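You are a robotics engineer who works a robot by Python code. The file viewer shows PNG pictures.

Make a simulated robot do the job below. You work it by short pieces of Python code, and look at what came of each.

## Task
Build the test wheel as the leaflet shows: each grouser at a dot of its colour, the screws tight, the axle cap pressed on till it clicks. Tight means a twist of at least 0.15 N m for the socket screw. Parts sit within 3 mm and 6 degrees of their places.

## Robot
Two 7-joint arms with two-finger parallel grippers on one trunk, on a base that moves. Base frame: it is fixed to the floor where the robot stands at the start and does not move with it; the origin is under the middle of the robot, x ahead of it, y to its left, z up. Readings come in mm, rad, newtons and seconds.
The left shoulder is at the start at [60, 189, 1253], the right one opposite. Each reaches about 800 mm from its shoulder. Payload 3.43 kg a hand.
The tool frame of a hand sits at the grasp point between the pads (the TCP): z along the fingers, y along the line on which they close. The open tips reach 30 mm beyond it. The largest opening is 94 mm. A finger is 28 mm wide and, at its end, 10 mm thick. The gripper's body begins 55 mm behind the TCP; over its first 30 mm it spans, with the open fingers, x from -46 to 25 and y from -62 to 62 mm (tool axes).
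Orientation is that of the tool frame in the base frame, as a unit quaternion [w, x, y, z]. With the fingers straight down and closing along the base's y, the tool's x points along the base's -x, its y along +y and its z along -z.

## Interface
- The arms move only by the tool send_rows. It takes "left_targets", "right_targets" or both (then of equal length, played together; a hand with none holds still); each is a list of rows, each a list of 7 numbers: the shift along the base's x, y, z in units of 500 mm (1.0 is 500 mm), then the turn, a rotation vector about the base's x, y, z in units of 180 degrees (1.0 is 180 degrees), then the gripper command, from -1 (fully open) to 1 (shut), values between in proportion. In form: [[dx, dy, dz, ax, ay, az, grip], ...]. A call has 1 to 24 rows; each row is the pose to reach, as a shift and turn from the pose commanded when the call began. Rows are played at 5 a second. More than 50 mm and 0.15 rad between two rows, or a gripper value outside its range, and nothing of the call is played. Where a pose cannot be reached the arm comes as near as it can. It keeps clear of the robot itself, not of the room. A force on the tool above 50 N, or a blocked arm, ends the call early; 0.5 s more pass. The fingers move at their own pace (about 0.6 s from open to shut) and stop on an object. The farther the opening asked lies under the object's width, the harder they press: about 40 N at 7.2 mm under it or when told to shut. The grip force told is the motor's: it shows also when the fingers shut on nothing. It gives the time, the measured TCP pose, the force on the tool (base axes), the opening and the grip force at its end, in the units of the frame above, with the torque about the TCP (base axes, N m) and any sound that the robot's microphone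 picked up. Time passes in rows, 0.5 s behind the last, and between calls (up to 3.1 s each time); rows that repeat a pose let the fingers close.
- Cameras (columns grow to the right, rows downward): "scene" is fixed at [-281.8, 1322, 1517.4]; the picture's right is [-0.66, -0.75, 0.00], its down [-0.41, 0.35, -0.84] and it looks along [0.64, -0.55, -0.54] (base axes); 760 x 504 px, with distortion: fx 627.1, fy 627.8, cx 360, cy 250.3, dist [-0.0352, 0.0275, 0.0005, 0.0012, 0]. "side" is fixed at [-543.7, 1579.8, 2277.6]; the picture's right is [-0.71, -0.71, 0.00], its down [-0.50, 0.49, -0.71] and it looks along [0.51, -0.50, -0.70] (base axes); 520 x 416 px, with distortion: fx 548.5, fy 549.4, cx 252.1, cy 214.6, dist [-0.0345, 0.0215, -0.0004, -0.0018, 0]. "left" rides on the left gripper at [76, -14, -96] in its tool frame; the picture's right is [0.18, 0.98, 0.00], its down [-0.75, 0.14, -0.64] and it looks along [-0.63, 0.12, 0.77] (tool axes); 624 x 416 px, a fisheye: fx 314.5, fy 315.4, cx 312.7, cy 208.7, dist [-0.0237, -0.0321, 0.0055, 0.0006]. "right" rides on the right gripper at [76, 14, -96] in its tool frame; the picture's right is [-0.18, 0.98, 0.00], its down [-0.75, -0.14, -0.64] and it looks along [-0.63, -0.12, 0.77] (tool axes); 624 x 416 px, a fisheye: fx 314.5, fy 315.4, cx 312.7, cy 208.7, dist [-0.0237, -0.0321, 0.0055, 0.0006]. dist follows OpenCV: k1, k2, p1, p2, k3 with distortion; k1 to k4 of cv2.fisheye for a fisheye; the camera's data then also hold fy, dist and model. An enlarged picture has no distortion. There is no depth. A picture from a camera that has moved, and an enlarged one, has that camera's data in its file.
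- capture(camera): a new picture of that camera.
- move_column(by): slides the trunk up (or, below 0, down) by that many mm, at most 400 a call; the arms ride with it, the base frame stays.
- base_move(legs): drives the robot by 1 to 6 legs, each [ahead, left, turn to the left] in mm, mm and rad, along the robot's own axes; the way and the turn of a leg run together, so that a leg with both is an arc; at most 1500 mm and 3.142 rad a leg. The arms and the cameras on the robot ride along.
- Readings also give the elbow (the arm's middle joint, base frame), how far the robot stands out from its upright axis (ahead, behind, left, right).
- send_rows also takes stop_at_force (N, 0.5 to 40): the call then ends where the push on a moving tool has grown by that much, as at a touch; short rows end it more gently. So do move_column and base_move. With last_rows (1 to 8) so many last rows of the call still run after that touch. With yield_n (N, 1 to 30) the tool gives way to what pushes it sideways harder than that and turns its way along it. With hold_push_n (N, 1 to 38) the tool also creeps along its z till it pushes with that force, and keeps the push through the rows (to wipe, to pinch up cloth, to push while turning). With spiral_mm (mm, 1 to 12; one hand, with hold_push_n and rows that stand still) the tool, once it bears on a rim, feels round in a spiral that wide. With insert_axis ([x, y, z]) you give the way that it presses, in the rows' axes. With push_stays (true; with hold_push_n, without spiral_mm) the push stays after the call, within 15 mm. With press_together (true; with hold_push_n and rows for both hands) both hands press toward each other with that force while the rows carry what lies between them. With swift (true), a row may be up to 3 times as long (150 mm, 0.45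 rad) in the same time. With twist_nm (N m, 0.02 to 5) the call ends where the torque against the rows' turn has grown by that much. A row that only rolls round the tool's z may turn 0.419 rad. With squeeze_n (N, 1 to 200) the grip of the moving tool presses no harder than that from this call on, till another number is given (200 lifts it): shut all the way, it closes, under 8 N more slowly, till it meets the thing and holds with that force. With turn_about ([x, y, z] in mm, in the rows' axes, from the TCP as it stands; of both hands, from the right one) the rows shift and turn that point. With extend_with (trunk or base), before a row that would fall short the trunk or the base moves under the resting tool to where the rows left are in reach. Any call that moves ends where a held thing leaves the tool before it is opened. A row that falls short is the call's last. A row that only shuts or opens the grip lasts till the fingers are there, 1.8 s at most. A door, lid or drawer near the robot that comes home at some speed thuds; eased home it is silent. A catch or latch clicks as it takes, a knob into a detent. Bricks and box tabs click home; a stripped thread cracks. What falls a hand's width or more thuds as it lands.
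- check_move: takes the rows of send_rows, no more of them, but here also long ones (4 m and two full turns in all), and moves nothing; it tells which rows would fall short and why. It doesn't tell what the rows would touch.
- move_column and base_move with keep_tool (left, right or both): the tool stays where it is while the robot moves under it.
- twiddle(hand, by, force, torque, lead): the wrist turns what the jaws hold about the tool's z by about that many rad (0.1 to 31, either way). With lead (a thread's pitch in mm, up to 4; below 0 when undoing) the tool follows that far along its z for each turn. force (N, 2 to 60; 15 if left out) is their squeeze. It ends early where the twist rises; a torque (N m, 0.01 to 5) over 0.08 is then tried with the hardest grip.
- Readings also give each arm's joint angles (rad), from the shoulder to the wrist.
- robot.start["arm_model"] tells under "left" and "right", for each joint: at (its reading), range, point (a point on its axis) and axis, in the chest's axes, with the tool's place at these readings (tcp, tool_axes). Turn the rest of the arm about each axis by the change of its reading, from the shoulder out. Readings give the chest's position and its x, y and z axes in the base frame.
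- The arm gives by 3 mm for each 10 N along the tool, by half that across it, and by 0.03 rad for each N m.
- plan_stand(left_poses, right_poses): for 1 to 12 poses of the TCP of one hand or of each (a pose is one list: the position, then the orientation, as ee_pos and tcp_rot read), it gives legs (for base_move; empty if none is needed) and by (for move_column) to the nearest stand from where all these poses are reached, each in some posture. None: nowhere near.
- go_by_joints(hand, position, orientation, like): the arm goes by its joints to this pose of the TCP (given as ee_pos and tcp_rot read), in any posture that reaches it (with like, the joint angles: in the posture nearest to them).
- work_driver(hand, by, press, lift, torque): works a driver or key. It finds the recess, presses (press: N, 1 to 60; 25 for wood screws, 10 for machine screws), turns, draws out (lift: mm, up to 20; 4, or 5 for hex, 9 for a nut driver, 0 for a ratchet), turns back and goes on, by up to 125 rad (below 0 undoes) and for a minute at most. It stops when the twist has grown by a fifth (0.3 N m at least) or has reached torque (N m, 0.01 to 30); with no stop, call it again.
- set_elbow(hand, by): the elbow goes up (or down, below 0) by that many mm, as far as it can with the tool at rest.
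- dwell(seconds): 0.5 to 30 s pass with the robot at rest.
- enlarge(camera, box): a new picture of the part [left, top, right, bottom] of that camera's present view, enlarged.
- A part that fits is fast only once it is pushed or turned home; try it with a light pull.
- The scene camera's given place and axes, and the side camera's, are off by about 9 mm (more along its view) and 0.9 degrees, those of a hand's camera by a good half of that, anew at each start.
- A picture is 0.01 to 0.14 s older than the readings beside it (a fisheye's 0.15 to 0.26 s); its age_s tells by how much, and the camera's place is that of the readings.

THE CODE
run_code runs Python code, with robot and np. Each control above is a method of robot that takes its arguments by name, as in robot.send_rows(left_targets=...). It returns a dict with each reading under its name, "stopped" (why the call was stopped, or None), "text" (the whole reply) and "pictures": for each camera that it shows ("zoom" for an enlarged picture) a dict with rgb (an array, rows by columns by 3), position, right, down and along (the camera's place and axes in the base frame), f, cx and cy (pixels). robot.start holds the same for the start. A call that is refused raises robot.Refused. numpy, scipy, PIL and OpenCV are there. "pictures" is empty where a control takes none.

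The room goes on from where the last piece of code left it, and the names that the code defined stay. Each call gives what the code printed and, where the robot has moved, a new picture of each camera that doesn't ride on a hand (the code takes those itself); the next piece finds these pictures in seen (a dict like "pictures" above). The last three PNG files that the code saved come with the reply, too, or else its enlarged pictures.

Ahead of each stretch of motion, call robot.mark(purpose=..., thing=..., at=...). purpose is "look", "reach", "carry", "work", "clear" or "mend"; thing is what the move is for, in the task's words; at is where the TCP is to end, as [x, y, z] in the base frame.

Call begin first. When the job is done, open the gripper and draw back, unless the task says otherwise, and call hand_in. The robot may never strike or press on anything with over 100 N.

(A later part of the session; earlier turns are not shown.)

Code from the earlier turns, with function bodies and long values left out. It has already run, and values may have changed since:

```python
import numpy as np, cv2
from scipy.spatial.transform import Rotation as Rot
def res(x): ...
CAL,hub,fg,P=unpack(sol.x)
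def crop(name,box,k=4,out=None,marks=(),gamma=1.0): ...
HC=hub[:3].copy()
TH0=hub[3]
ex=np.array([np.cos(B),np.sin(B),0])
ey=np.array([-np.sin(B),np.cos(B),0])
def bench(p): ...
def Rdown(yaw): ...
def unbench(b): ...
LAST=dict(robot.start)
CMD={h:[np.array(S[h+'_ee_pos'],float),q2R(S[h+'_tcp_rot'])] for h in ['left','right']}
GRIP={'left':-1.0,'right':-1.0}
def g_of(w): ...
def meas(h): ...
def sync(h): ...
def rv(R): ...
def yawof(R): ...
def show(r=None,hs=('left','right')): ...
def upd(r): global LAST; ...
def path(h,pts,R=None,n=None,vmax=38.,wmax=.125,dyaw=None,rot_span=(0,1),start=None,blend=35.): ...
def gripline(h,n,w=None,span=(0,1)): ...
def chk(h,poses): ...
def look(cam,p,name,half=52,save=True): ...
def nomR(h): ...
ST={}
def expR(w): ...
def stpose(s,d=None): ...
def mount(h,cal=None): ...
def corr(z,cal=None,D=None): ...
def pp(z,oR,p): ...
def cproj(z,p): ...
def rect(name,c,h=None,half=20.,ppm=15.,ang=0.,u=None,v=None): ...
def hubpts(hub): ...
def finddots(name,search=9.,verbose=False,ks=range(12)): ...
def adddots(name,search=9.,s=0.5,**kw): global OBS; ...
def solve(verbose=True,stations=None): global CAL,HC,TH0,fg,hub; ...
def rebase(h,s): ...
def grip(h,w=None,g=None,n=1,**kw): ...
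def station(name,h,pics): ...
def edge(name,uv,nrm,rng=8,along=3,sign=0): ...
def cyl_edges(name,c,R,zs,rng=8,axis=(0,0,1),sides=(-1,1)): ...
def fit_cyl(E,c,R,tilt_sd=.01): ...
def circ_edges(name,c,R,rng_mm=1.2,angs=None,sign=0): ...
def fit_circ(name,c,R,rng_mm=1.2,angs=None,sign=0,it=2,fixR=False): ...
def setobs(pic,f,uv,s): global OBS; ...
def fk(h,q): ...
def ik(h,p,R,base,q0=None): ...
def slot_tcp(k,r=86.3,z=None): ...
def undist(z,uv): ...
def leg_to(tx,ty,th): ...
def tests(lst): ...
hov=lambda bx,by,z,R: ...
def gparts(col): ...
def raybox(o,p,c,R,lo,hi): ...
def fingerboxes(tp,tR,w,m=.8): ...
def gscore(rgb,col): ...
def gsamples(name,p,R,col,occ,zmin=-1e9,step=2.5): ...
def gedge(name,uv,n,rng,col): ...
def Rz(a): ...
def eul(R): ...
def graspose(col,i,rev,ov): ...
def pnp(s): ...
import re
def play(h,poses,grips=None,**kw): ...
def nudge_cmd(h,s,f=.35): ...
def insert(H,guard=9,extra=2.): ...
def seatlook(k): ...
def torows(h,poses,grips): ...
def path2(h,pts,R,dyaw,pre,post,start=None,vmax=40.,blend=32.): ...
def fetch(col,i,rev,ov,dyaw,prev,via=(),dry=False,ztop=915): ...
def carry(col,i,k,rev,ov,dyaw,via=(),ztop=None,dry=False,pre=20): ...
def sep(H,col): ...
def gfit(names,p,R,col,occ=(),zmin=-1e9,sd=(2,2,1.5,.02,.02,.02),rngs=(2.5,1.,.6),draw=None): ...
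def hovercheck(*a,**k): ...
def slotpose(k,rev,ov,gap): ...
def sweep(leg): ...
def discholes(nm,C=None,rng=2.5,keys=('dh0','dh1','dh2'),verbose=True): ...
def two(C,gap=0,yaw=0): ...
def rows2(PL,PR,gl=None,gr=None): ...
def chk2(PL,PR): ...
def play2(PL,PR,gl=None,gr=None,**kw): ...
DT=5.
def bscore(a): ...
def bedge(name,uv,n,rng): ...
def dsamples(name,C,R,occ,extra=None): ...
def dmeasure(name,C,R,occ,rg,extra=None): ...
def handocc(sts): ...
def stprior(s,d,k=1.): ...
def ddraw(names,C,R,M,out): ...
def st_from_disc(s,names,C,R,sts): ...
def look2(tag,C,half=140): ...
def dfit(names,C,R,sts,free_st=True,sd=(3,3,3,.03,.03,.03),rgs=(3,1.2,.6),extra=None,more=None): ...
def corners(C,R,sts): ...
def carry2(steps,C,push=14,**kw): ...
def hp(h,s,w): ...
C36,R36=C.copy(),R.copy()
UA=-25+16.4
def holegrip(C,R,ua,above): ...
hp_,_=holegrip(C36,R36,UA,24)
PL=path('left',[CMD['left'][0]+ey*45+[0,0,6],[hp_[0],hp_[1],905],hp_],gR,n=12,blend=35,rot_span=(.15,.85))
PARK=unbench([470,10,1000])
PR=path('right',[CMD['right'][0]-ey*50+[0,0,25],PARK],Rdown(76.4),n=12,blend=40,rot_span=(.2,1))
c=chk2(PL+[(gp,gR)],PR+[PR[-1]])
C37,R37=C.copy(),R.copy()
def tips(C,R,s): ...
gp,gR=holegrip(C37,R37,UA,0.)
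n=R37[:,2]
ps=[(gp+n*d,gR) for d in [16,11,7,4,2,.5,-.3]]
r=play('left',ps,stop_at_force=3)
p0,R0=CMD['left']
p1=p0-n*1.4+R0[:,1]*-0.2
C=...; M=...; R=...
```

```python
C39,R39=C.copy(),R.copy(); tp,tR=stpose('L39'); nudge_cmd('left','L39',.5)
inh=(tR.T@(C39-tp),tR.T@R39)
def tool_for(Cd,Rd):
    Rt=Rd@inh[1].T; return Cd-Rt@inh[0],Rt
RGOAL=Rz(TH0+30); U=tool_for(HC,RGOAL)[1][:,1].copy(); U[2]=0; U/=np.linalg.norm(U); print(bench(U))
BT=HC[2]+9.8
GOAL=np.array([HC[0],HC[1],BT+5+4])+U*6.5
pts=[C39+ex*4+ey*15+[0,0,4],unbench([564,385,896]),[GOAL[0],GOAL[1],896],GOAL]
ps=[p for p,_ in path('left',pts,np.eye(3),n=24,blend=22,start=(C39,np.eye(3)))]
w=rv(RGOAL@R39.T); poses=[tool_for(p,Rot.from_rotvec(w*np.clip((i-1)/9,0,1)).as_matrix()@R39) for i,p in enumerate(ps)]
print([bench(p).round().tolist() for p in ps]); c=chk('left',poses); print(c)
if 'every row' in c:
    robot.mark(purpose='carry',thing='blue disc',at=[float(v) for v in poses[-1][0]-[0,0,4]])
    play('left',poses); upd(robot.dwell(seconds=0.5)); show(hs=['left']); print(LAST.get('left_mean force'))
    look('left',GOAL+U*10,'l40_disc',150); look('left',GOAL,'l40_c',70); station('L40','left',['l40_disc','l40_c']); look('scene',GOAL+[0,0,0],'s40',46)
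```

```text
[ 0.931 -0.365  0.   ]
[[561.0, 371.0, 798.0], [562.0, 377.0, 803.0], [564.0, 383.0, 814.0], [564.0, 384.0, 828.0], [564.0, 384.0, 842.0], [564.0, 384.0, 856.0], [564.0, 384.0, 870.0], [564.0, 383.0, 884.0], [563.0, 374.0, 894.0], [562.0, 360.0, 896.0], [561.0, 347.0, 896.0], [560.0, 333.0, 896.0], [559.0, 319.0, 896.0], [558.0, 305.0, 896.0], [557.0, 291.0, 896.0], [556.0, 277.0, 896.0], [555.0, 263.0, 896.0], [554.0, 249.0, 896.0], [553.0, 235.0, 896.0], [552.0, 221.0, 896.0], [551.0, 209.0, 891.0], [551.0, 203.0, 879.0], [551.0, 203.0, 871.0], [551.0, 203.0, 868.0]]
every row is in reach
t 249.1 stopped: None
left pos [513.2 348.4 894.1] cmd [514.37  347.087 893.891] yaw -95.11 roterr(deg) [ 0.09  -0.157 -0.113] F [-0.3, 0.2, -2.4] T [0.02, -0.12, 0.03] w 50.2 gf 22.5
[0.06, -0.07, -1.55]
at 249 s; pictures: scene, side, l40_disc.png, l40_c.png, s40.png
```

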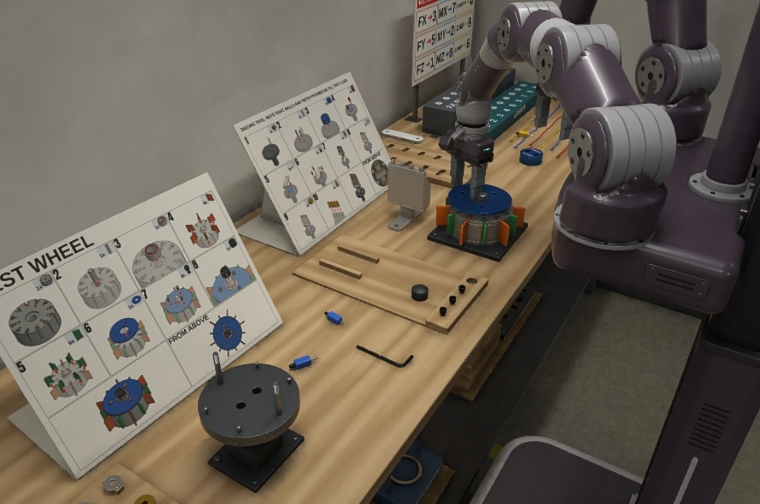

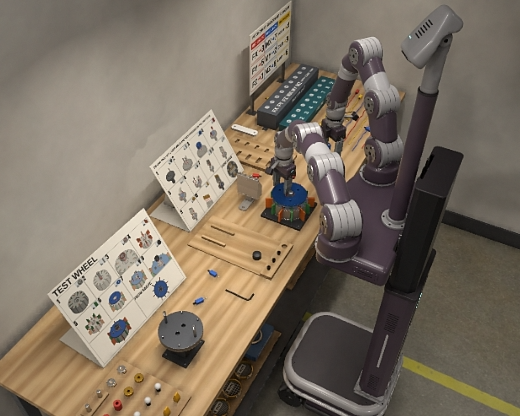

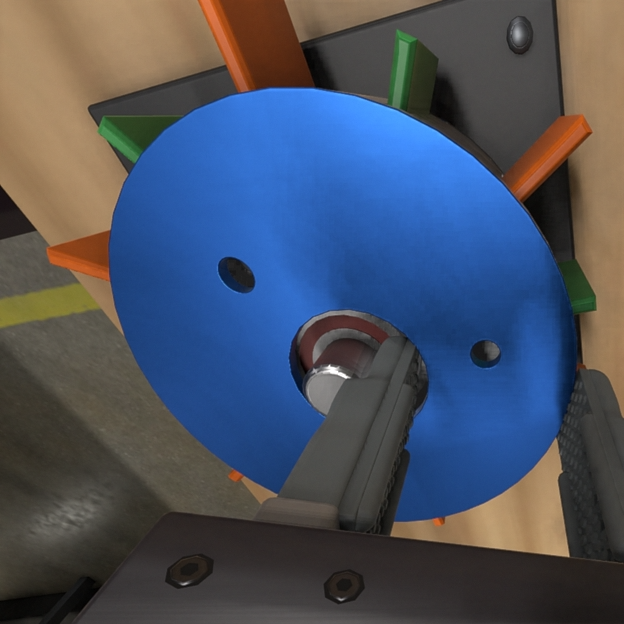

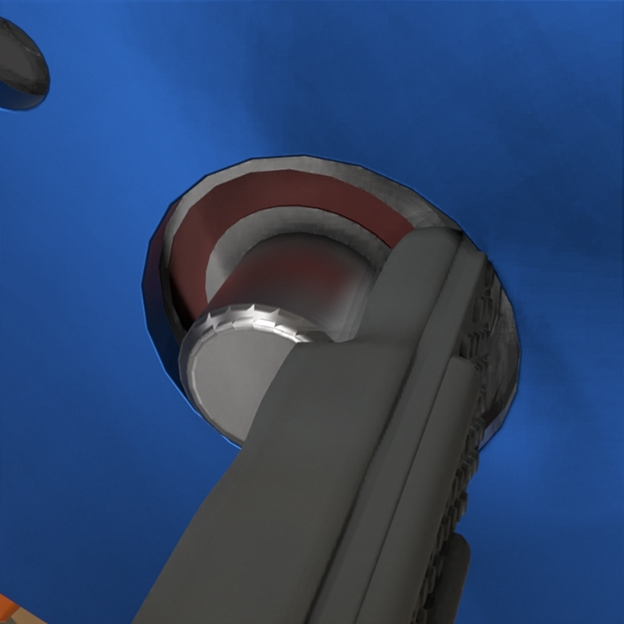

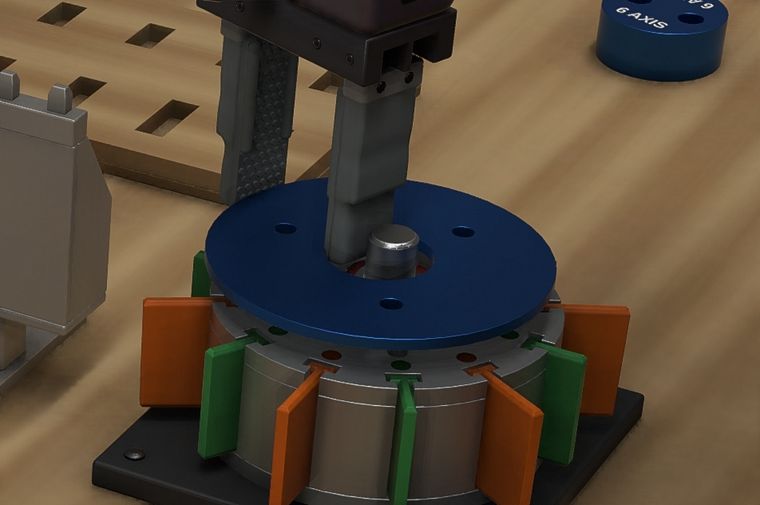

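```python
BC,_,_,_=fit_circ('s9_hub',HC+[0,0,9.7],17.7,1.,angs=np.arange(50,220,7.5),fixR=True); BC2,_,_,_=fit_circ('l9_hub',HC+[0,0,9.7],17.7,1.,angs=np.arange(90,310,7.5),fixR=True); print('bearing',BC-HC,BC2-HC)
for nm in ['s_done5']:
    for dz in [9,9.5,10]: print(dz,fit_circ(nm,HC+[0,0,dz],17.7,1.,angs=np.arange(50,220,7.5),fixR=True)[0]-HC)
P['bring']=(BC+BC2)/2
c,Rr,e,E=fit_circ('l40_c',P['bring'],17.7,2,angs=np.arange(60,170,5),fixR=True,it=3); c2,_,e2,_=fit_circ('l40_c',c,13.35,1,angs=np.arange(60,170,5),fixR=True); print(c-HC,c2-HC,e,e2)
setobs('l40_c','bring',cproj('l40_c',(c+c2)/2),1.5)
print('b2',cproj('l40_disc',P['b2'])); setobs('l40_disc','b2',(520,35),2)
C,R,M=dfit(['l40_disc','l40_c','s40'],GOAL,RGOAL,['L40'],sd=(2,2,3,.05,.05,.05)); print(eul(R),'want',TH0+30,ST['L40']['d']); tips(C,R,'L40')
V=np.cross([0,0,1.],U); d=C-P['bring']; print('disc from bearing: u %.2f v %.2f gap %.2f'%(d@U,d@V,d[2]-5))
ddraw(['l40_disc','s40'],C,R,M,'a.png'); C40,R40=C.copy(),R.copy()
```

```text
bearing [-0.325 -0.488  9.7  ] [-0.124 -0.433  9.7  ]
9 [ 1.201 -1.679  9.   ]
9.5 [ 0.704 -1.087  9.5  ]
10 [ 0.152 -0.362 10.   ]
[-1.614 -0.263  9.7  ] [-0.183 -0.406  9.7  ] 0.24246044061735716 0.23679193287898315
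b2 [517.2    36.188]
{'l40_disc': 104, 'l40_c': 28, 's40': 100} med 0.45 sd [0.196 0.256 0.169 0.001 0.001 0.002]
[16.358 -0.121  0.246] want 16.588431743932247 [ 0.288 -0.813  0.028  1.555 -1.69   2.016]
inner [(22.42, 3.53), (18.09, 3.51), (23.09, 3.5)] (r, depth under the top)
outer [(69.56, 3.41), (68.29, 3.39), (69.78, 3.38)] (r, depth under the top)
disc from bearing: u 5.95 v 0.98 gap 4.09
at 249 s; pictures: a.png
```

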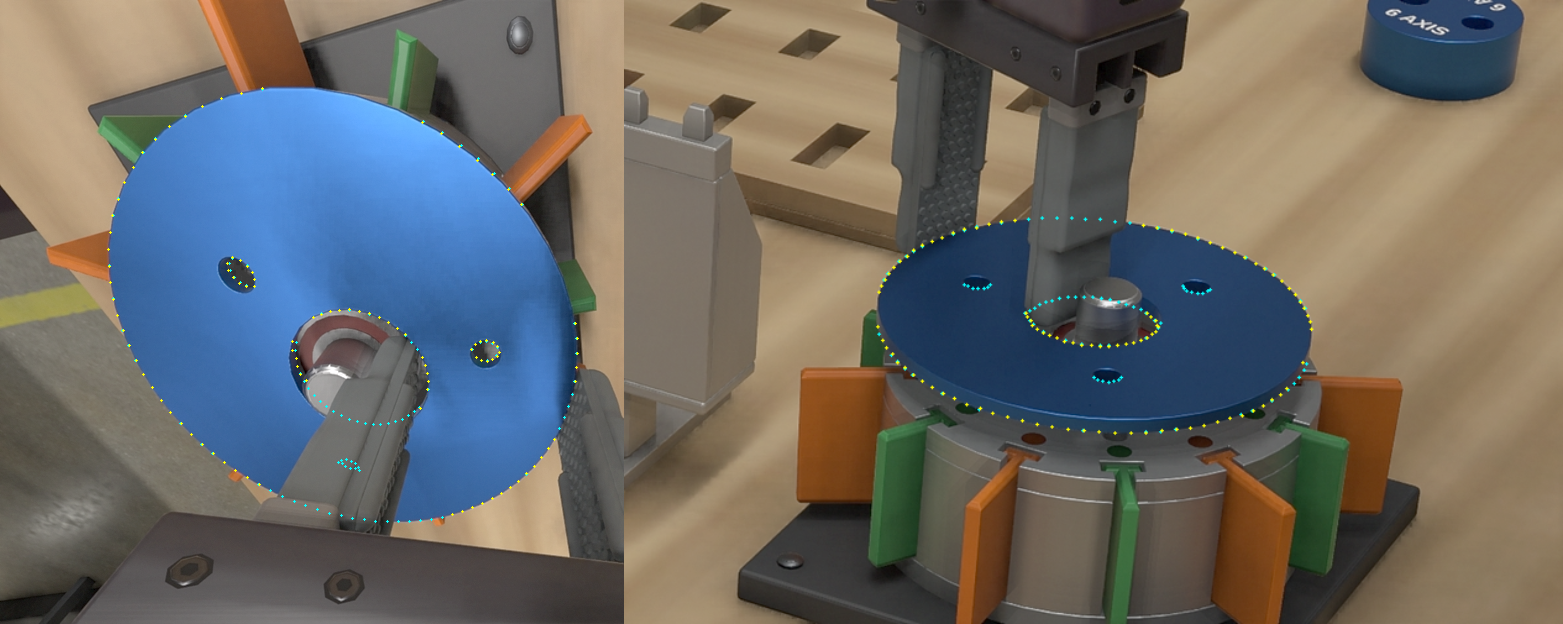

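```python
nudge_cmd('left','L40',.3); p0,R0=CMD['left']; dR=Rz(0.22)
p1=C40+dR@(p0-C40)-V*0.9+U*0.1; R1=dR@R0
r=play('left',[(p1-[0,0,d],R1) for d in [1,2.3,3.5,4.5,5.2]],stop_at_force=3); show(hs=['left'])
robot.mark(purpose='clear',thing='blue disc',at=[float(v) for v in CMD['left'][0]+[0,0,12]])
grip('left',w=56); upd(robot.dwell(seconds=0.5)); show(hs=['left'])
look('left',GOAL+U*10,'l41_disc',150); station('L41','left',['l41_disc']); look('scene',GOAL,'s41',46)
```

```text
t 250.4 stopped: None
left pos [512.8 346.3 890.1] cmd [514.141 346.499 888.762] yaw -95.11 roterr(deg) [-0.041  0.003 -0.334] F [-0.1, 0.3, -0.4] T [-0.04, -0.02, -0.04] w 50.2 gf 22.8
  >> left joints allow a turn about the tool's z of: [1.745, -4.014]
t 251.6 stopped: None
left pos [512.7 347.2 891. ] cmd [514.141 346.499 888.762] yaw -95.03 roterr(deg) [ 0.121 -0.003 -0.256] F [0.9, 0.7, -0.3] T [-0.03, -0.05, 0.02] w 56.1 gf 0.2
at 252 s; pictures: scene, side, l41_disc.png, s41.png
```

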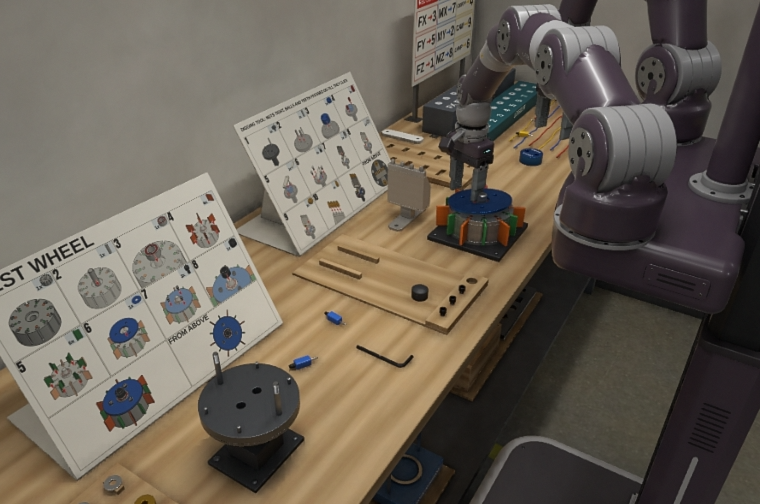

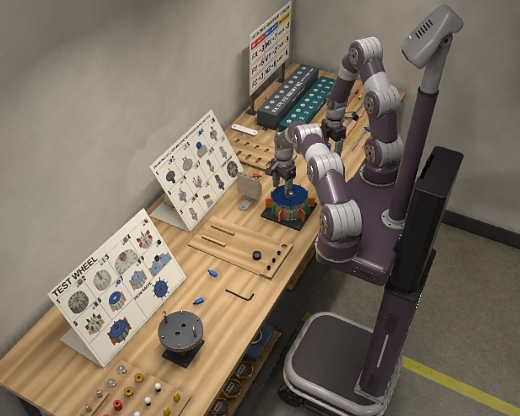

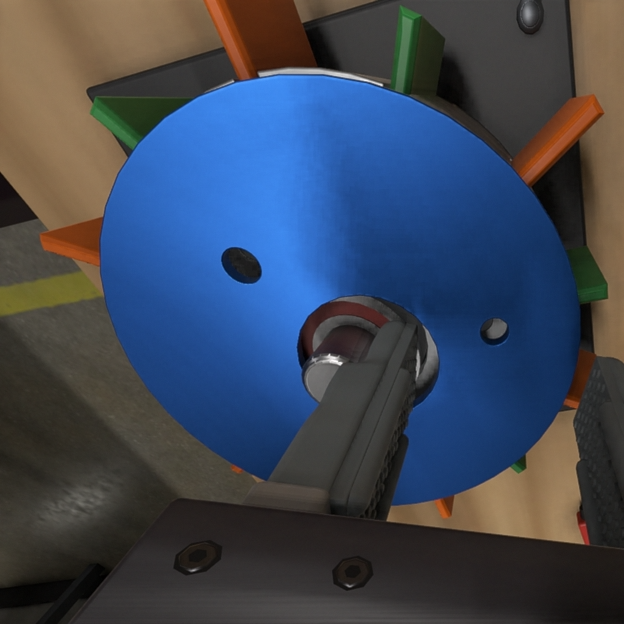

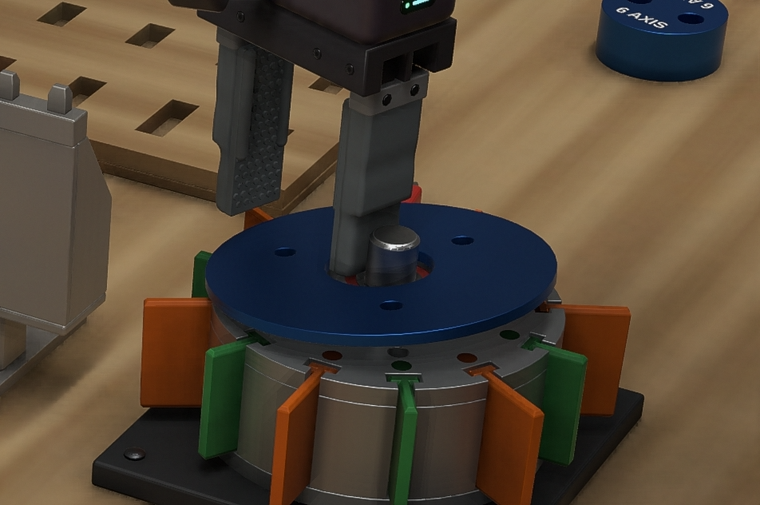

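```python
setobs('l41_disc','b2',(530,13),3)
Rg=Rot.from_rotvec(V*np.radians(8)).as_matrix()@RGOAL
C,R,M=dfit(['l41_disc','s41'],P['bring']+U*6.5+[0,0,4.2],Rg,['L41'],sd=(2,2,2,.05,.05,.05),rgs=(4,2,1,.6)); C41,R41=C.copy(),R.copy()
def discstate(C,R):
    n=R[:,2]; tilt=np.degrees(np.arccos(n[2])); Rl=Rot.from_rotvec(np.cross(n,[0,0,1.])).as_matrix()@R
    d=C-n*DT-P['bring']; print('bottom centre from bearing top: u %.2f v %.2f z %.2f; top above hub %.2f; tilt %.2f toward %.0f (U is %.0f); turn error %.2f'%(d@U,d@V,d[2],C[2]-HC[2],tilt,np.degrees(np.arctan2(n[1],n[0])),np.degrees(np.arctan2(U[1],U[0])),eul(Rl)[0]-TH0-30))
discstate(C,R); ddraw(['l41_disc','s41'],C,R,M,'a.png')
u=U-R[:,2]*(U@R[:,2]); u/=np.linalg.norm(u); rim=C+u*69; print('rim top edge: r %.2f z %.2f'%((rim-HC)@U,rim[2]-HC[2]))
tp,tR=stpose('L41'); print('tool',(tp-HC)@U,(tp-HC)@V,tp[2]-HC[2],'true-cmd',tp-CMD['left'][0])
```

```text
{'l41_disc': 108, 's41': 95} med 0.38 sd [0.332 0.433 0.284 0.001 0.001 0.003]
bottom centre from bearing top: u 5.73 v -0.01 z -1.52; top above hub 13.13; tilt 7.99 toward -3 (U is -5); turn error 0.09
rim top edge: r 74.57 z 3.54
tool 49.12830439407013 -0.05346249590232778 40.46605103276306 true-cmd [-0.474  0.125  0.471]
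at 252 s; pictures: a.png
```

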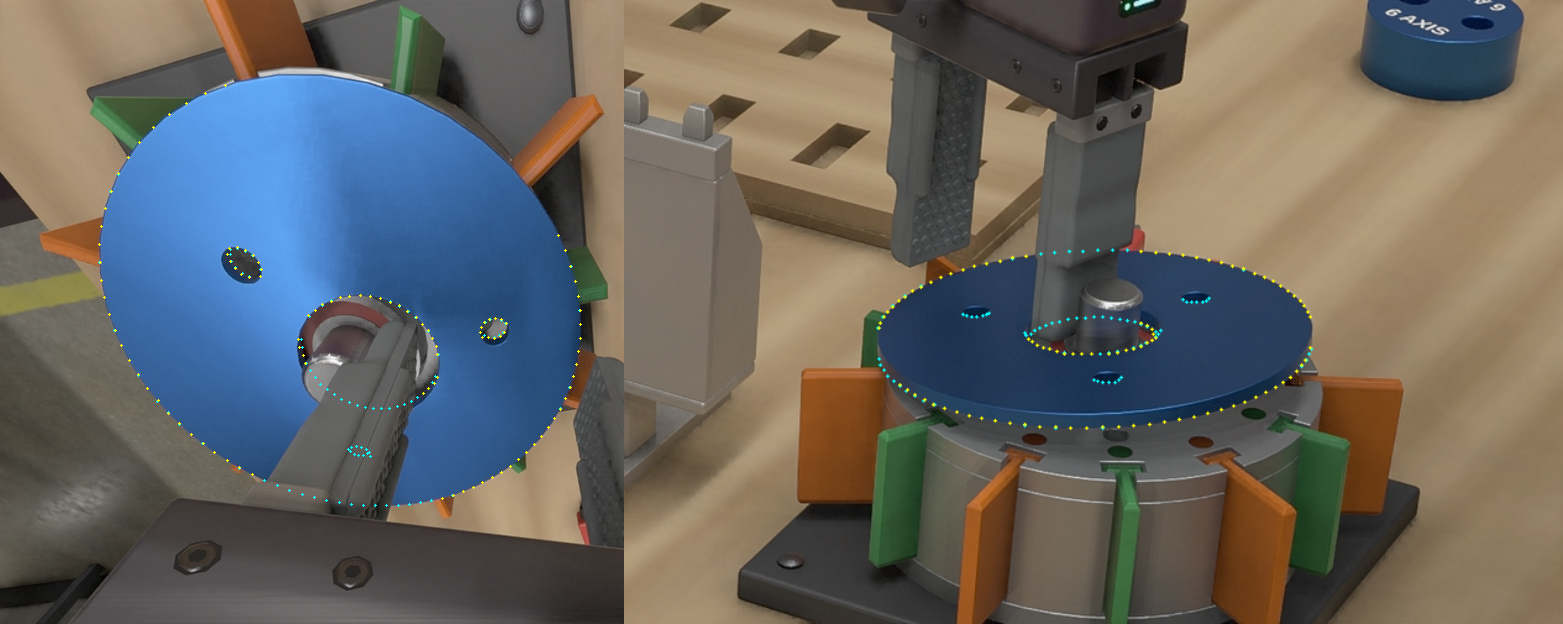

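```python
nudge_cmd('left','L41',.5); p0,R0=CMD['left']; RP=Rdown(np.degrees(np.arctan2(U[1],U[0]))-90)
def at(u,z,v=0): return np.array([P['bring'][0],P['bring'][1],HC[2]+30+z])+U*u+V*v
robot.mark(purpose='reach',thing='blue disc (its rim, to centre it)',at=[float(v) for v in at(89,1.2)])
ps=[(p0+[0,0,4]+U*.5,R0),(at(55,18),RP),(at(66,19),RP),(at(79,17),RP),(at(88,12),RP),(at(90,6.5),RP),(at(90,3),RP),(at(89.5,1.4),RP)]
play('left',ps,[GRIP['left'],g_of(40),g_of(20),g_of(4),g_of(1),g_of(1),g_of(1),g_of(1)]); upd(robot.dwell(seconds=0.5)); show(hs=['left'])
look('left',HC+U*50,'l42_disc',150); station('L42','left',['l42_disc']); look('scene',HC+U*40+[0,0,10],'s42',46)
C,R,M=dfit(['l42_disc','s42'],C41,R41,['L42'],sd=(.3,.3,.2,.003,.003,.005)); discstate(C,R)
tp,tR=stpose('L42'); print('tool u %.2f v %.2f tips above hub %.2f'%((tp-P['bring'])@U,(tp-P['bring'])@V,tp[2]-30-HC[2]),'true-cmd',tp-CMD['left'][0])
```

```text
t 254.4 stopped: None
left pos [553.3 343.2 884.5] cmd [553.665 342.702 880.167] yaw -95.11 roterr(deg) [ 0.092  0.239 -0.113] F [-3.3, 1.9, 7.4] T [-0.04, 0.17, 0.01] w 0.0 gf 31.7
{'l42_disc': 102, 's42': 97} med 0.60 sd [0.278 0.355 0.234 0.001 0.001 0.003]
bottom centre from bearing top: u 13.10 v 0.32 z -1.26; top above hub 13.38; tilt 8.42 toward -5 (U is -5); turn error 0.55
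tool u 89.37 v 0.34 tips above hub 5.21 true-cmd [-0.105  0.346  3.806]
at 254 s; pictures: scene, side, l42_disc.png, s42.png
```

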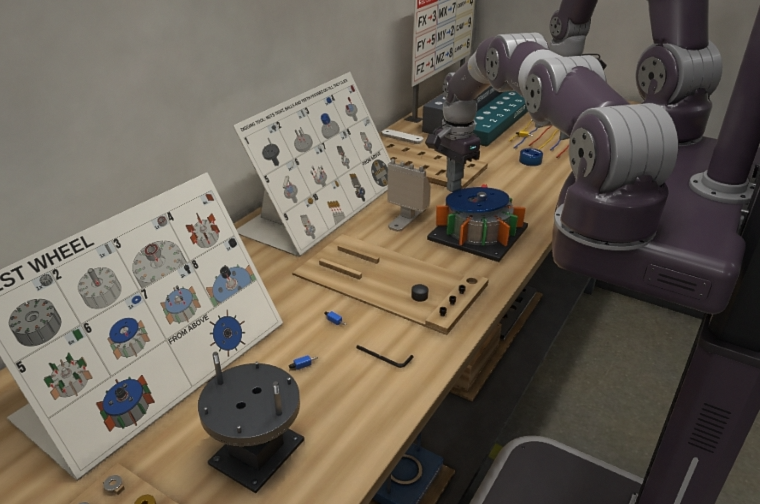

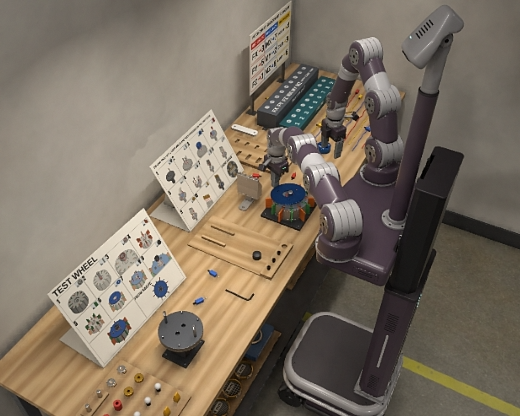

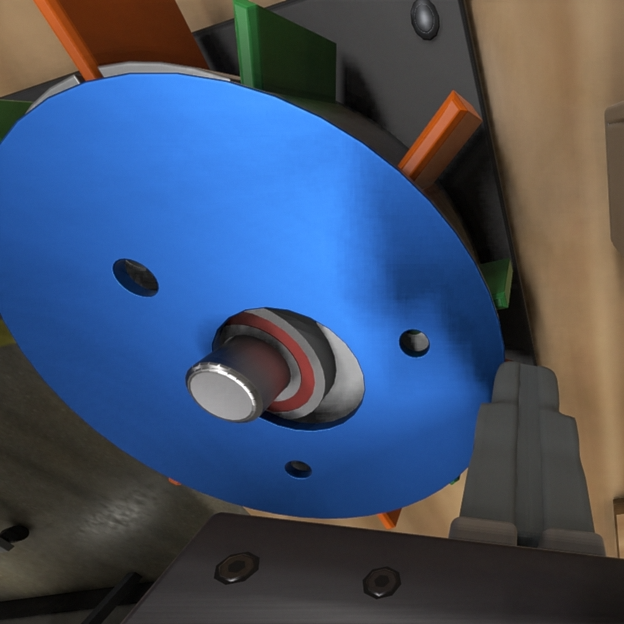

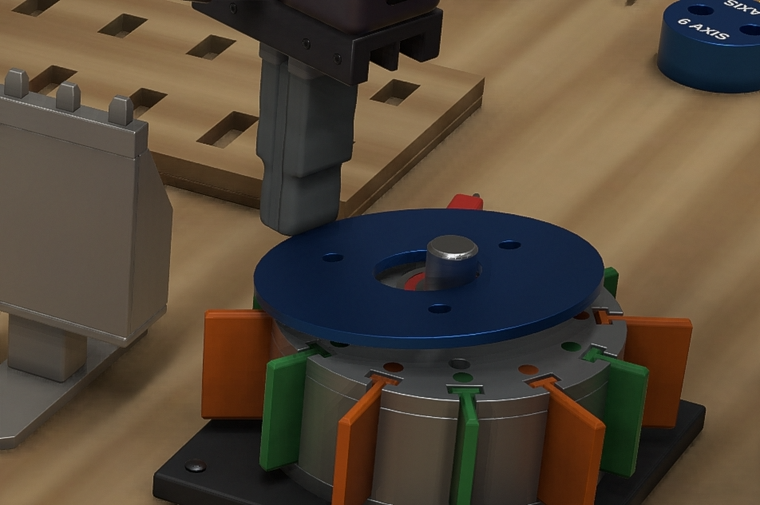

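```python
print('b2',cproj('l42_disc',P['b2'])); setobs('l42_disc','b2',(426,18),3)
C,R,M=dfit(['l42_disc','s42'],C,R,['L42'],sd=(3,3,2,.05,.05,.05)); discstate(C,R); C42,R42=C.copy(),R.copy()
u=U-R[:,2]*(U@R[:,2]); u/=np.linalg.norm(u); rim=C+u*69; print('rim top edge: r %.2f z %.2f'%((rim-P['bring'])@U,rim[2]-HC[2]))
tp,tR=stpose('L42'); print('tool u %.2f v %.2f tips above hub %.2f'%((tp-P['bring'])@U,(tp-P['bring'])@V,tp[2]-30-HC[2]),'true-cmd',tp-CMD['left'][0],ST['L42']['d'])
ddraw(['l42_disc','s42'],C,R,M,'a.png')
crop('s42',(220,170,400,330),5,gamma=.6,marks=[cproj('s42',tp+tR@np.array([x,y,30])) for x in(-13.8,13.8) for y in(-10.5,0,10.5)]+[cproj('s42',rim)])
look('side',HC+U*40+[0,0,10],'d42',30)
```

```text
b2 [422.387  20.518]
{'l42_disc': 102, 's42': 98} med 0.52 sd [0.326 0.423 0.278 0.001 0.001 0.003]
bottom centre from bearing top: u 13.46 v -0.07 z -1.53; top above hub 13.12; tilt 8.42 toward -4 (U is -5); turn error 0.67
rim top edge: r 82.45 z 3.02
tool u 89.73 v 0.03 tips above hub 4.93 true-cmd [0.228 0.007 3.525] [ 0.592 -0.49  -0.808  0.558 -0.277 -0.664]
at 254 s; pictures: a.png, s42_c.png, d42.png
```

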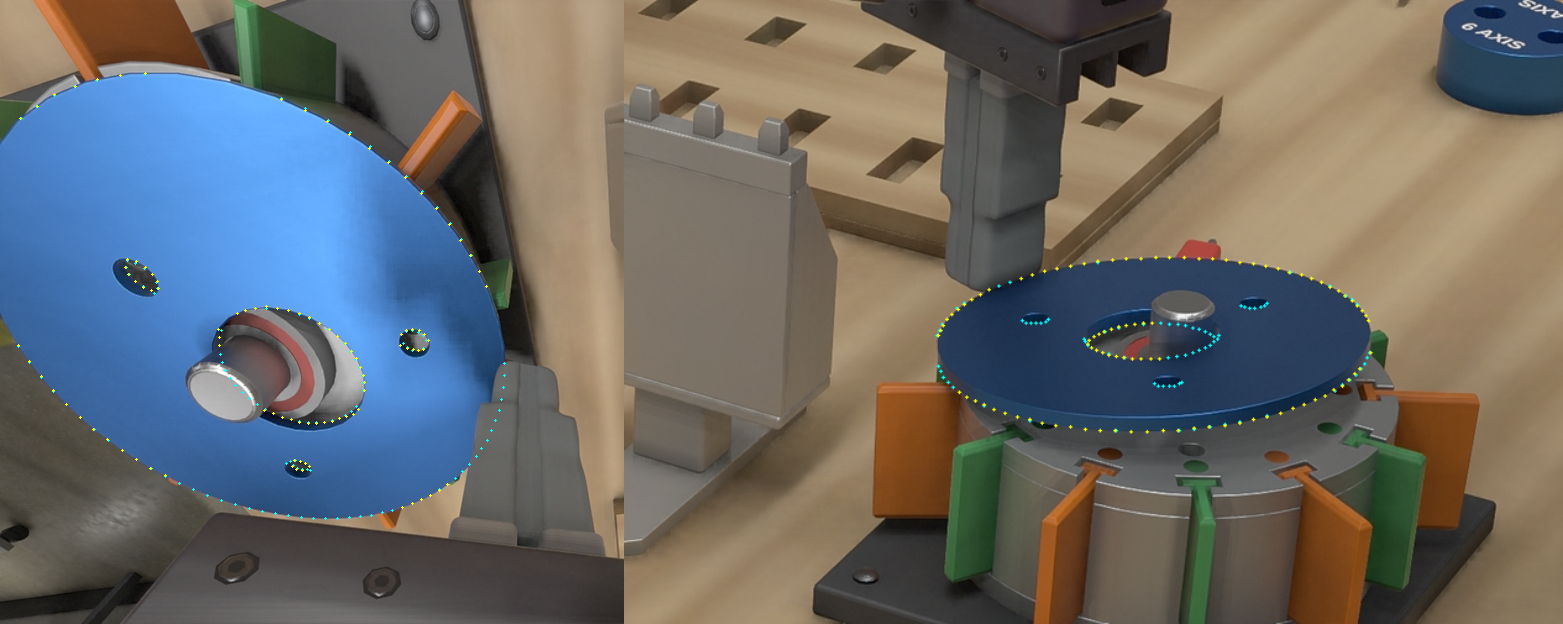

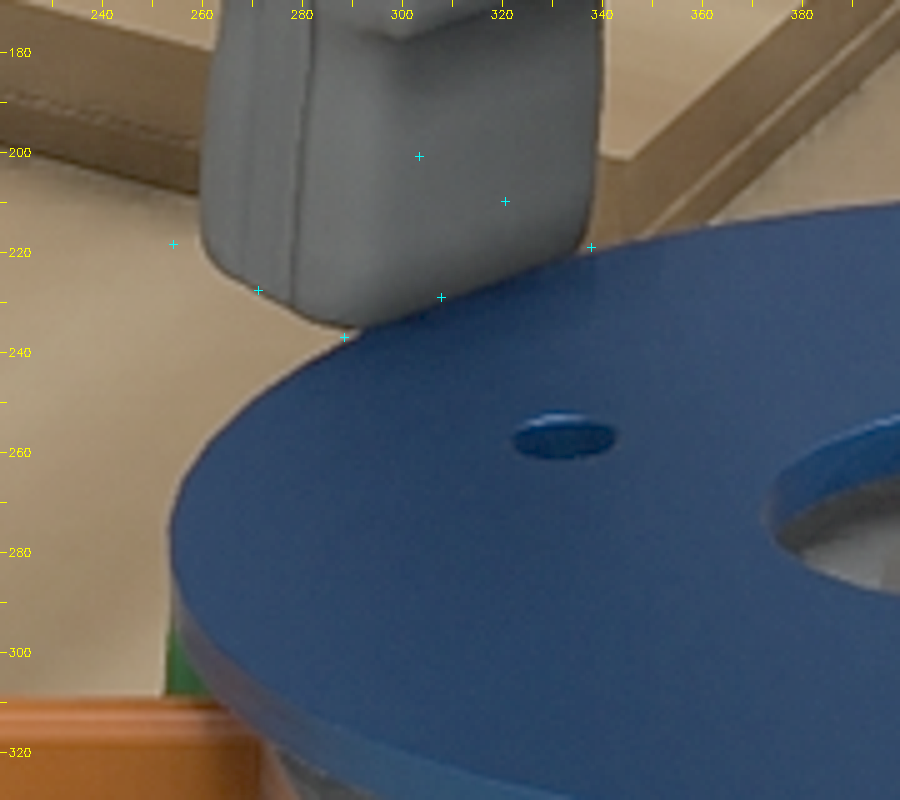

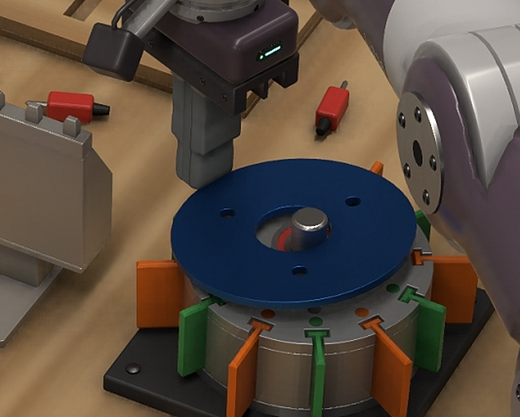

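```python
robot.mark(purpose='mend',thing='blue disc (slid outward; get outside its rim)',at=[float(v) for v in at(97,1.8)])
ps=[(at(90,6.5),RP),(at(93,8),RP),(at(97.5,6.5),RP),(at(98,3.5),RP),(at(97.5,1.5),RP)]
play('left',ps,[g_of(1)]*5); upd(robot.dwell(seconds=0.5)); show(hs=['left']); print(LAST.get('left_mean force'))
def disclook(tag,C0,R0,c=None,sd=(3,3,2,.05,.05,.05),rgs=(3,1.2,.6)):
    look('left',HC+U*50 if c is None else c,'l%s_disc'%tag,150); station('L'+tag,'left',['l%s_disc'%tag]); look('scene',HC+U*30+[0,0,10],'s'+tag,46); look('side',HC+[0,0,10],'d'+tag,36,save=False)
    C,R,M=dfit(['l%s_disc'%tag,'s'+tag],C0,R0,['L'+tag],sd=sd,rgs=rgs); discstate(C,R); ddraw(['l%s_disc'%tag,'s'+tag],C,R,M,'a.png')
    tp,tR=stpose('L'+tag); print('tool u %.2f v %.2f tips above hub %.2f'%((tp-P['bring'])@U,(tp-P['bring'])@V,tp[2]-30-HC[2]),'true-cmd',tp-CMD['left'][0],ST['L'+tag]['d'])
    return C,R
C43,R43=disclook('43',C42,R42)
```

```text
t 255.6 stopped: None
left pos [552.6 343.5 886.1] cmd [561.635 342.006 880.267] yaw -95.27 roterr(deg) [ 0.162 -0.007 -0.275] F [-0.3, -0.1, 0.6] T [0.0, 0.01, 0.02] w 0.0 gf 30.9
[0.19, 0.16, -0.16]
{'l43_disc': 103, 's43': 96} med 0.53 sd [0.568 0.746 0.488 0.001 0.001 0.003]
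bottom centre from bearing top: u 13.96 v -0.65 z -1.84; top above hub 12.81; tilt 8.30 toward -4 (U is -5); turn error 0.62
tool u 90.10 v -0.30 tips above hub 6.54 true-cmd [-7.398  0.341  5.038] [ 1.636 -1.153 -0.795  1.555  0.275  0.162]
at 256 s; pictures: scene, side, l43_disc.png, s43.png, a.png
```

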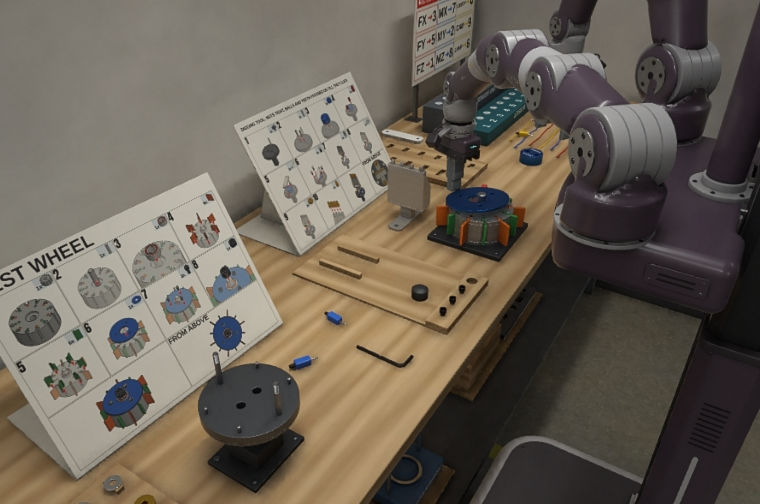

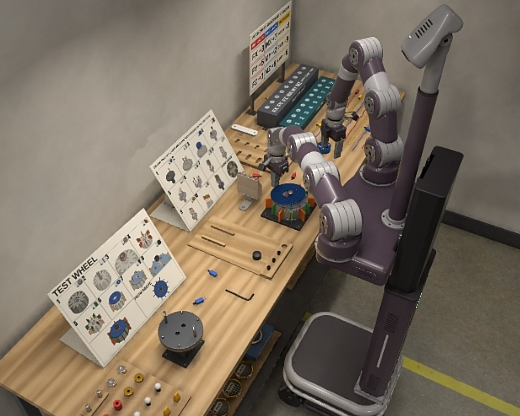

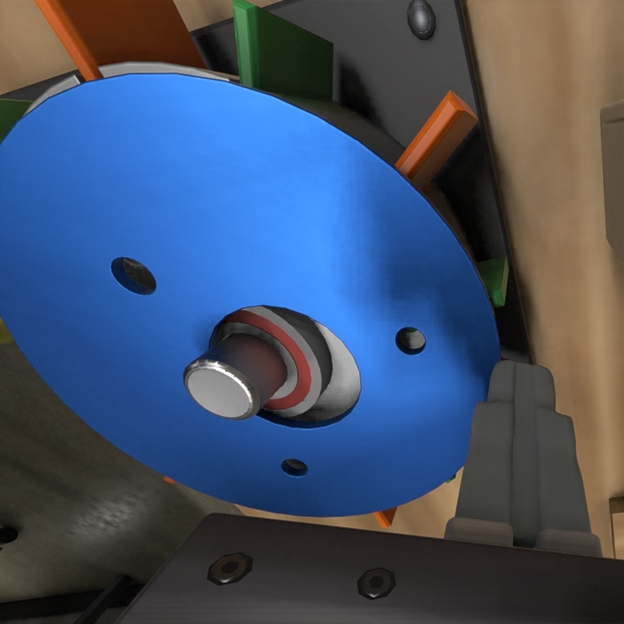

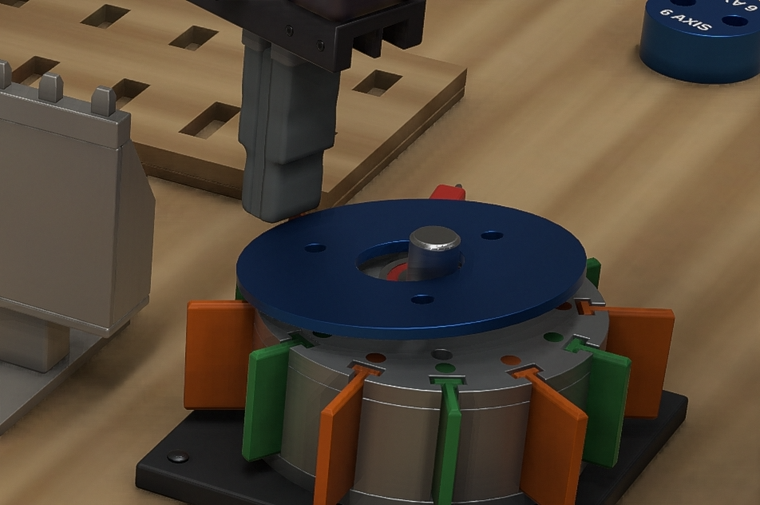

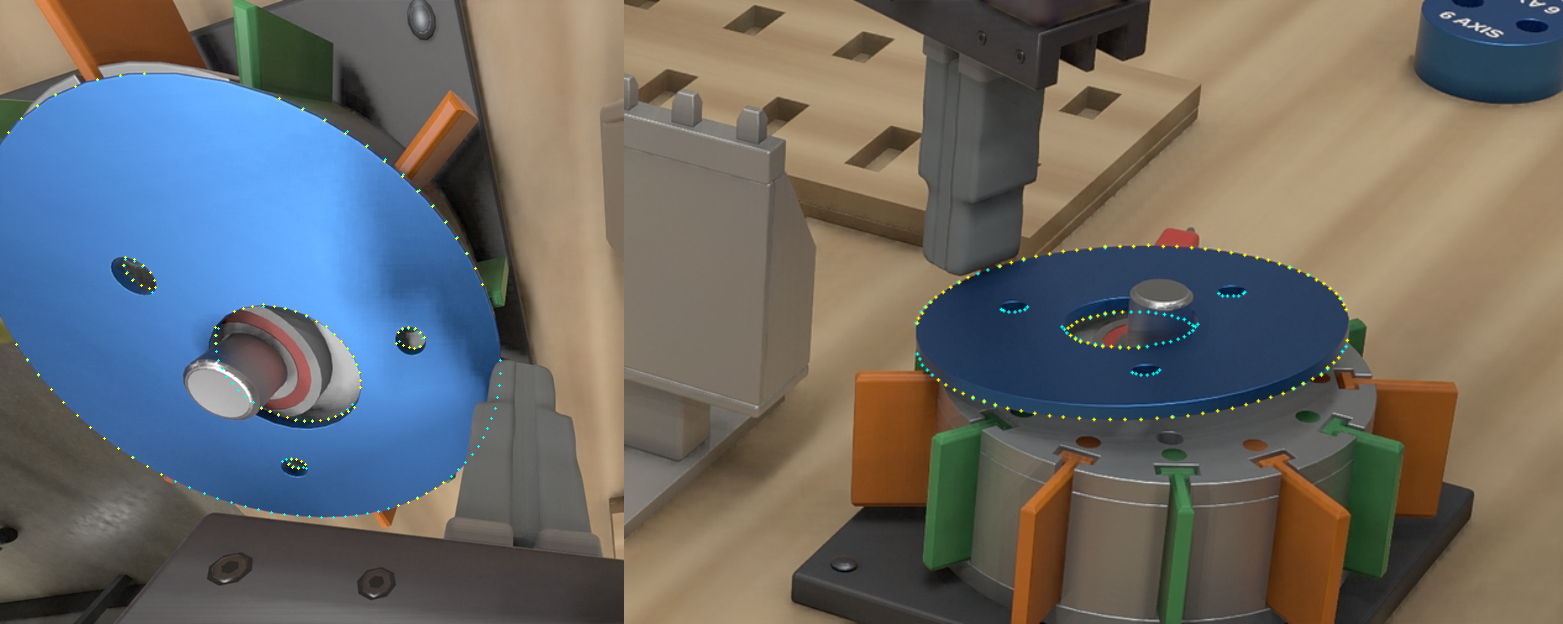

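```python
CMD['left']=[at(90,6.5),RP]
ps=[(at(93,8),RP),(at(97.5,6.5),RP),(at(98,3.5),RP),(at(97.5,1.5),RP)]
print(chk('left',ps)); print(LAST['text'])
```

```text
left hand would fall short: row 2, 3, 4 (row 2: joint 6 at its end (1 is at the shoulder); short by 7.0 mm and 0.0 rad; no clear posture reaches the last pose from here; it does with the base 100.0 mm ahead and 0.0 to the left; it does with the tool turned by [-0.017, -0.262, 0.0] rad about the base axes; with extend_with the robot looks for a place from which the rows are in reach)
time_s: 255.6
left_ee_pos: [552.6, 343.5, 886.1]
left_tcp_rot: [-0.001, 0.739, 0.674, 0.001]
left_wrist_force: [-0.3, -0.1, 0.6]
left_mean force: [0.19, 0.16, -0.16]
left_ft_torque: [0.0, 0.01, 0.02]
left_width: 0.0
left_grasp_force: 30.9
left_joint angles: [-0.785, 1.403, -0.035, 0.805, -0.003, 0.967, -1.161]
left_elbow: [335.1, 460.6, 1215.8]
right_ee_pos: [445.9, 144.4, 1001.0]
right_tcp_rot: [-0.003, -0.62, 0.784, -0.001]
right_wrist_force: [-0.4, 0.7, 0.9]
right_mean force: [-0.03, 0.18, 0.14]
right_ft_torque: [-0.04, -0.03, 0.02]
right_width: 69.8
right_grasp_force: 0.0
right_joint angles: [0.642, 0.333, 0.309, 2.15, -0.017, 0.347, -1.676]
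right_elbow: [325.4, 190.4, 1450.7]
trunk travel left (down, up): [-765.0, 225.0]
robot x, y, heading: [54.2, 413.1, 0.286]
stands out: [513.0, 245.0, 280.0, 457.0]
chest position: [54.7, 414.8, 1192.7]
chest axes: [[0.9591, 0.2829, -0.0015], [-0.2829, 0.9591, 0.0018], [0.002, -0.0013, 1.0]]
at 256 s; pictures: scene, side
```

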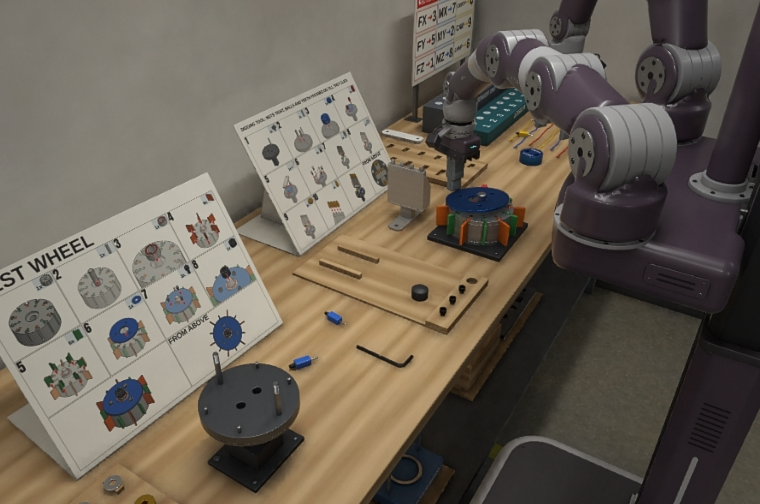

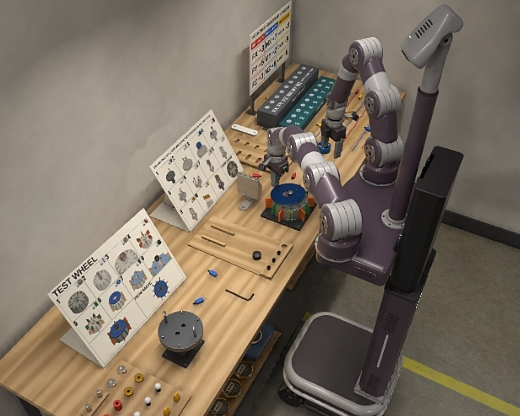

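```python
def play(h,poses,grips=None,**kw):
    grips=grips or [GRIP[h]]*len(poses)
    for i in range(0,len(poses),24):
        ps,gs=poses[i:i+24],grips[i:i+24]
        r=upd(robot.send_rows(**{h+'_targets':torows(h,ps,gs)},**kw))
        for l in r['text'].split('\n'):
            if not l.startswith(('time_s','left_','right_','trunk travel','robot x','stands out','chest ','left joints','right joints')): print('  !!',l)
        GRIP[h]=gs[-1]
        if r['stopped']:
            m=re.search(r'row (\d+)',r['stopped'])
            if m and 'as far along' in r['stopped']:
                j=int(m.group(1))-1; line=[CMD[h][0]]+[p for p,R in ps[:j+1]]; mp=meas(h)[0]; best=None
                for a,b in zip(line[:-1],line[1:]):
                    t=np.clip((mp-a)@(b-a)/max((b-a)@(b-a),1e-9),0,1); q=a+t*(b-a)
                    if best is None or np.linalg.norm(q-mp)<np.linalg.norm(best-mp): best=q
                CMD[h]=[best,ps[j][1]]; GRIP[h]=gs[j]
            else: sync(h)
            return r
        CMD[h]=[np.array(ps[-1][0],float),ps[-1][1]]
    return r
r=upd(robot.base_move(legs=[[0.,-70.,0.]],keep_tool='left')); show(); sync('right')
x,y,hd=r['robot x, y, heading']; print(bench([x,y,0]),np.degrees(hd),r['left_joint angles'])
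upd(robot.dwell(seconds=0.5))
C44,R44=disclook('44',C42,R42,sd=(.4,.4,.3,.01,.01,.02))
rebase('left','L44'); print(chk('left',ps))
```

```text
t 257.5 stopped: None
left pos [552.5 343.1 886.1] cmd [554.163 342.659 885.267] yaw -95.35 roterr(deg) [ 0.077 -0.085 -0.359] F [0.5, -0.5, -0.3] T [-0.02, -0.05, 0.03] w 0.0 gf 31.4
right pos [ 465.7   77.3 1000.3] cmd [ 448.054  142.294 1000.   ] yaw 76.60 roterr(deg) [-0.303  0.199  0.204] F [0.3, 0.4, -0.8] T [0.0, -0.02, -0.05] w 69.8 gf 0.1
[168.94  316.165   0.   ] 16.32929716122846 [-0.688, 1.157, 0.115, 1.138, -0.002, 0.73, -1.258]
{'l44_disc': 102, 's44': 96} med 0.52 sd [0.204 0.262 0.17  0.001 0.001 0.003]
bottom centre from bearing top: u 13.55 v -0.22 z -1.52; top above hub 13.13; tilt 8.31 toward -4 (U is -5); turn error 0.69
tool u 89.28 v -0.28 tips above hub 6.74 true-cmd [-0.74 -0.22  0.24] [ 1.423  0.239 -1.093  1.556  0.801  0.726]
every row is in reach
at 258 s; pictures: scene, side, l44_disc.png, s44.png, a.png
```

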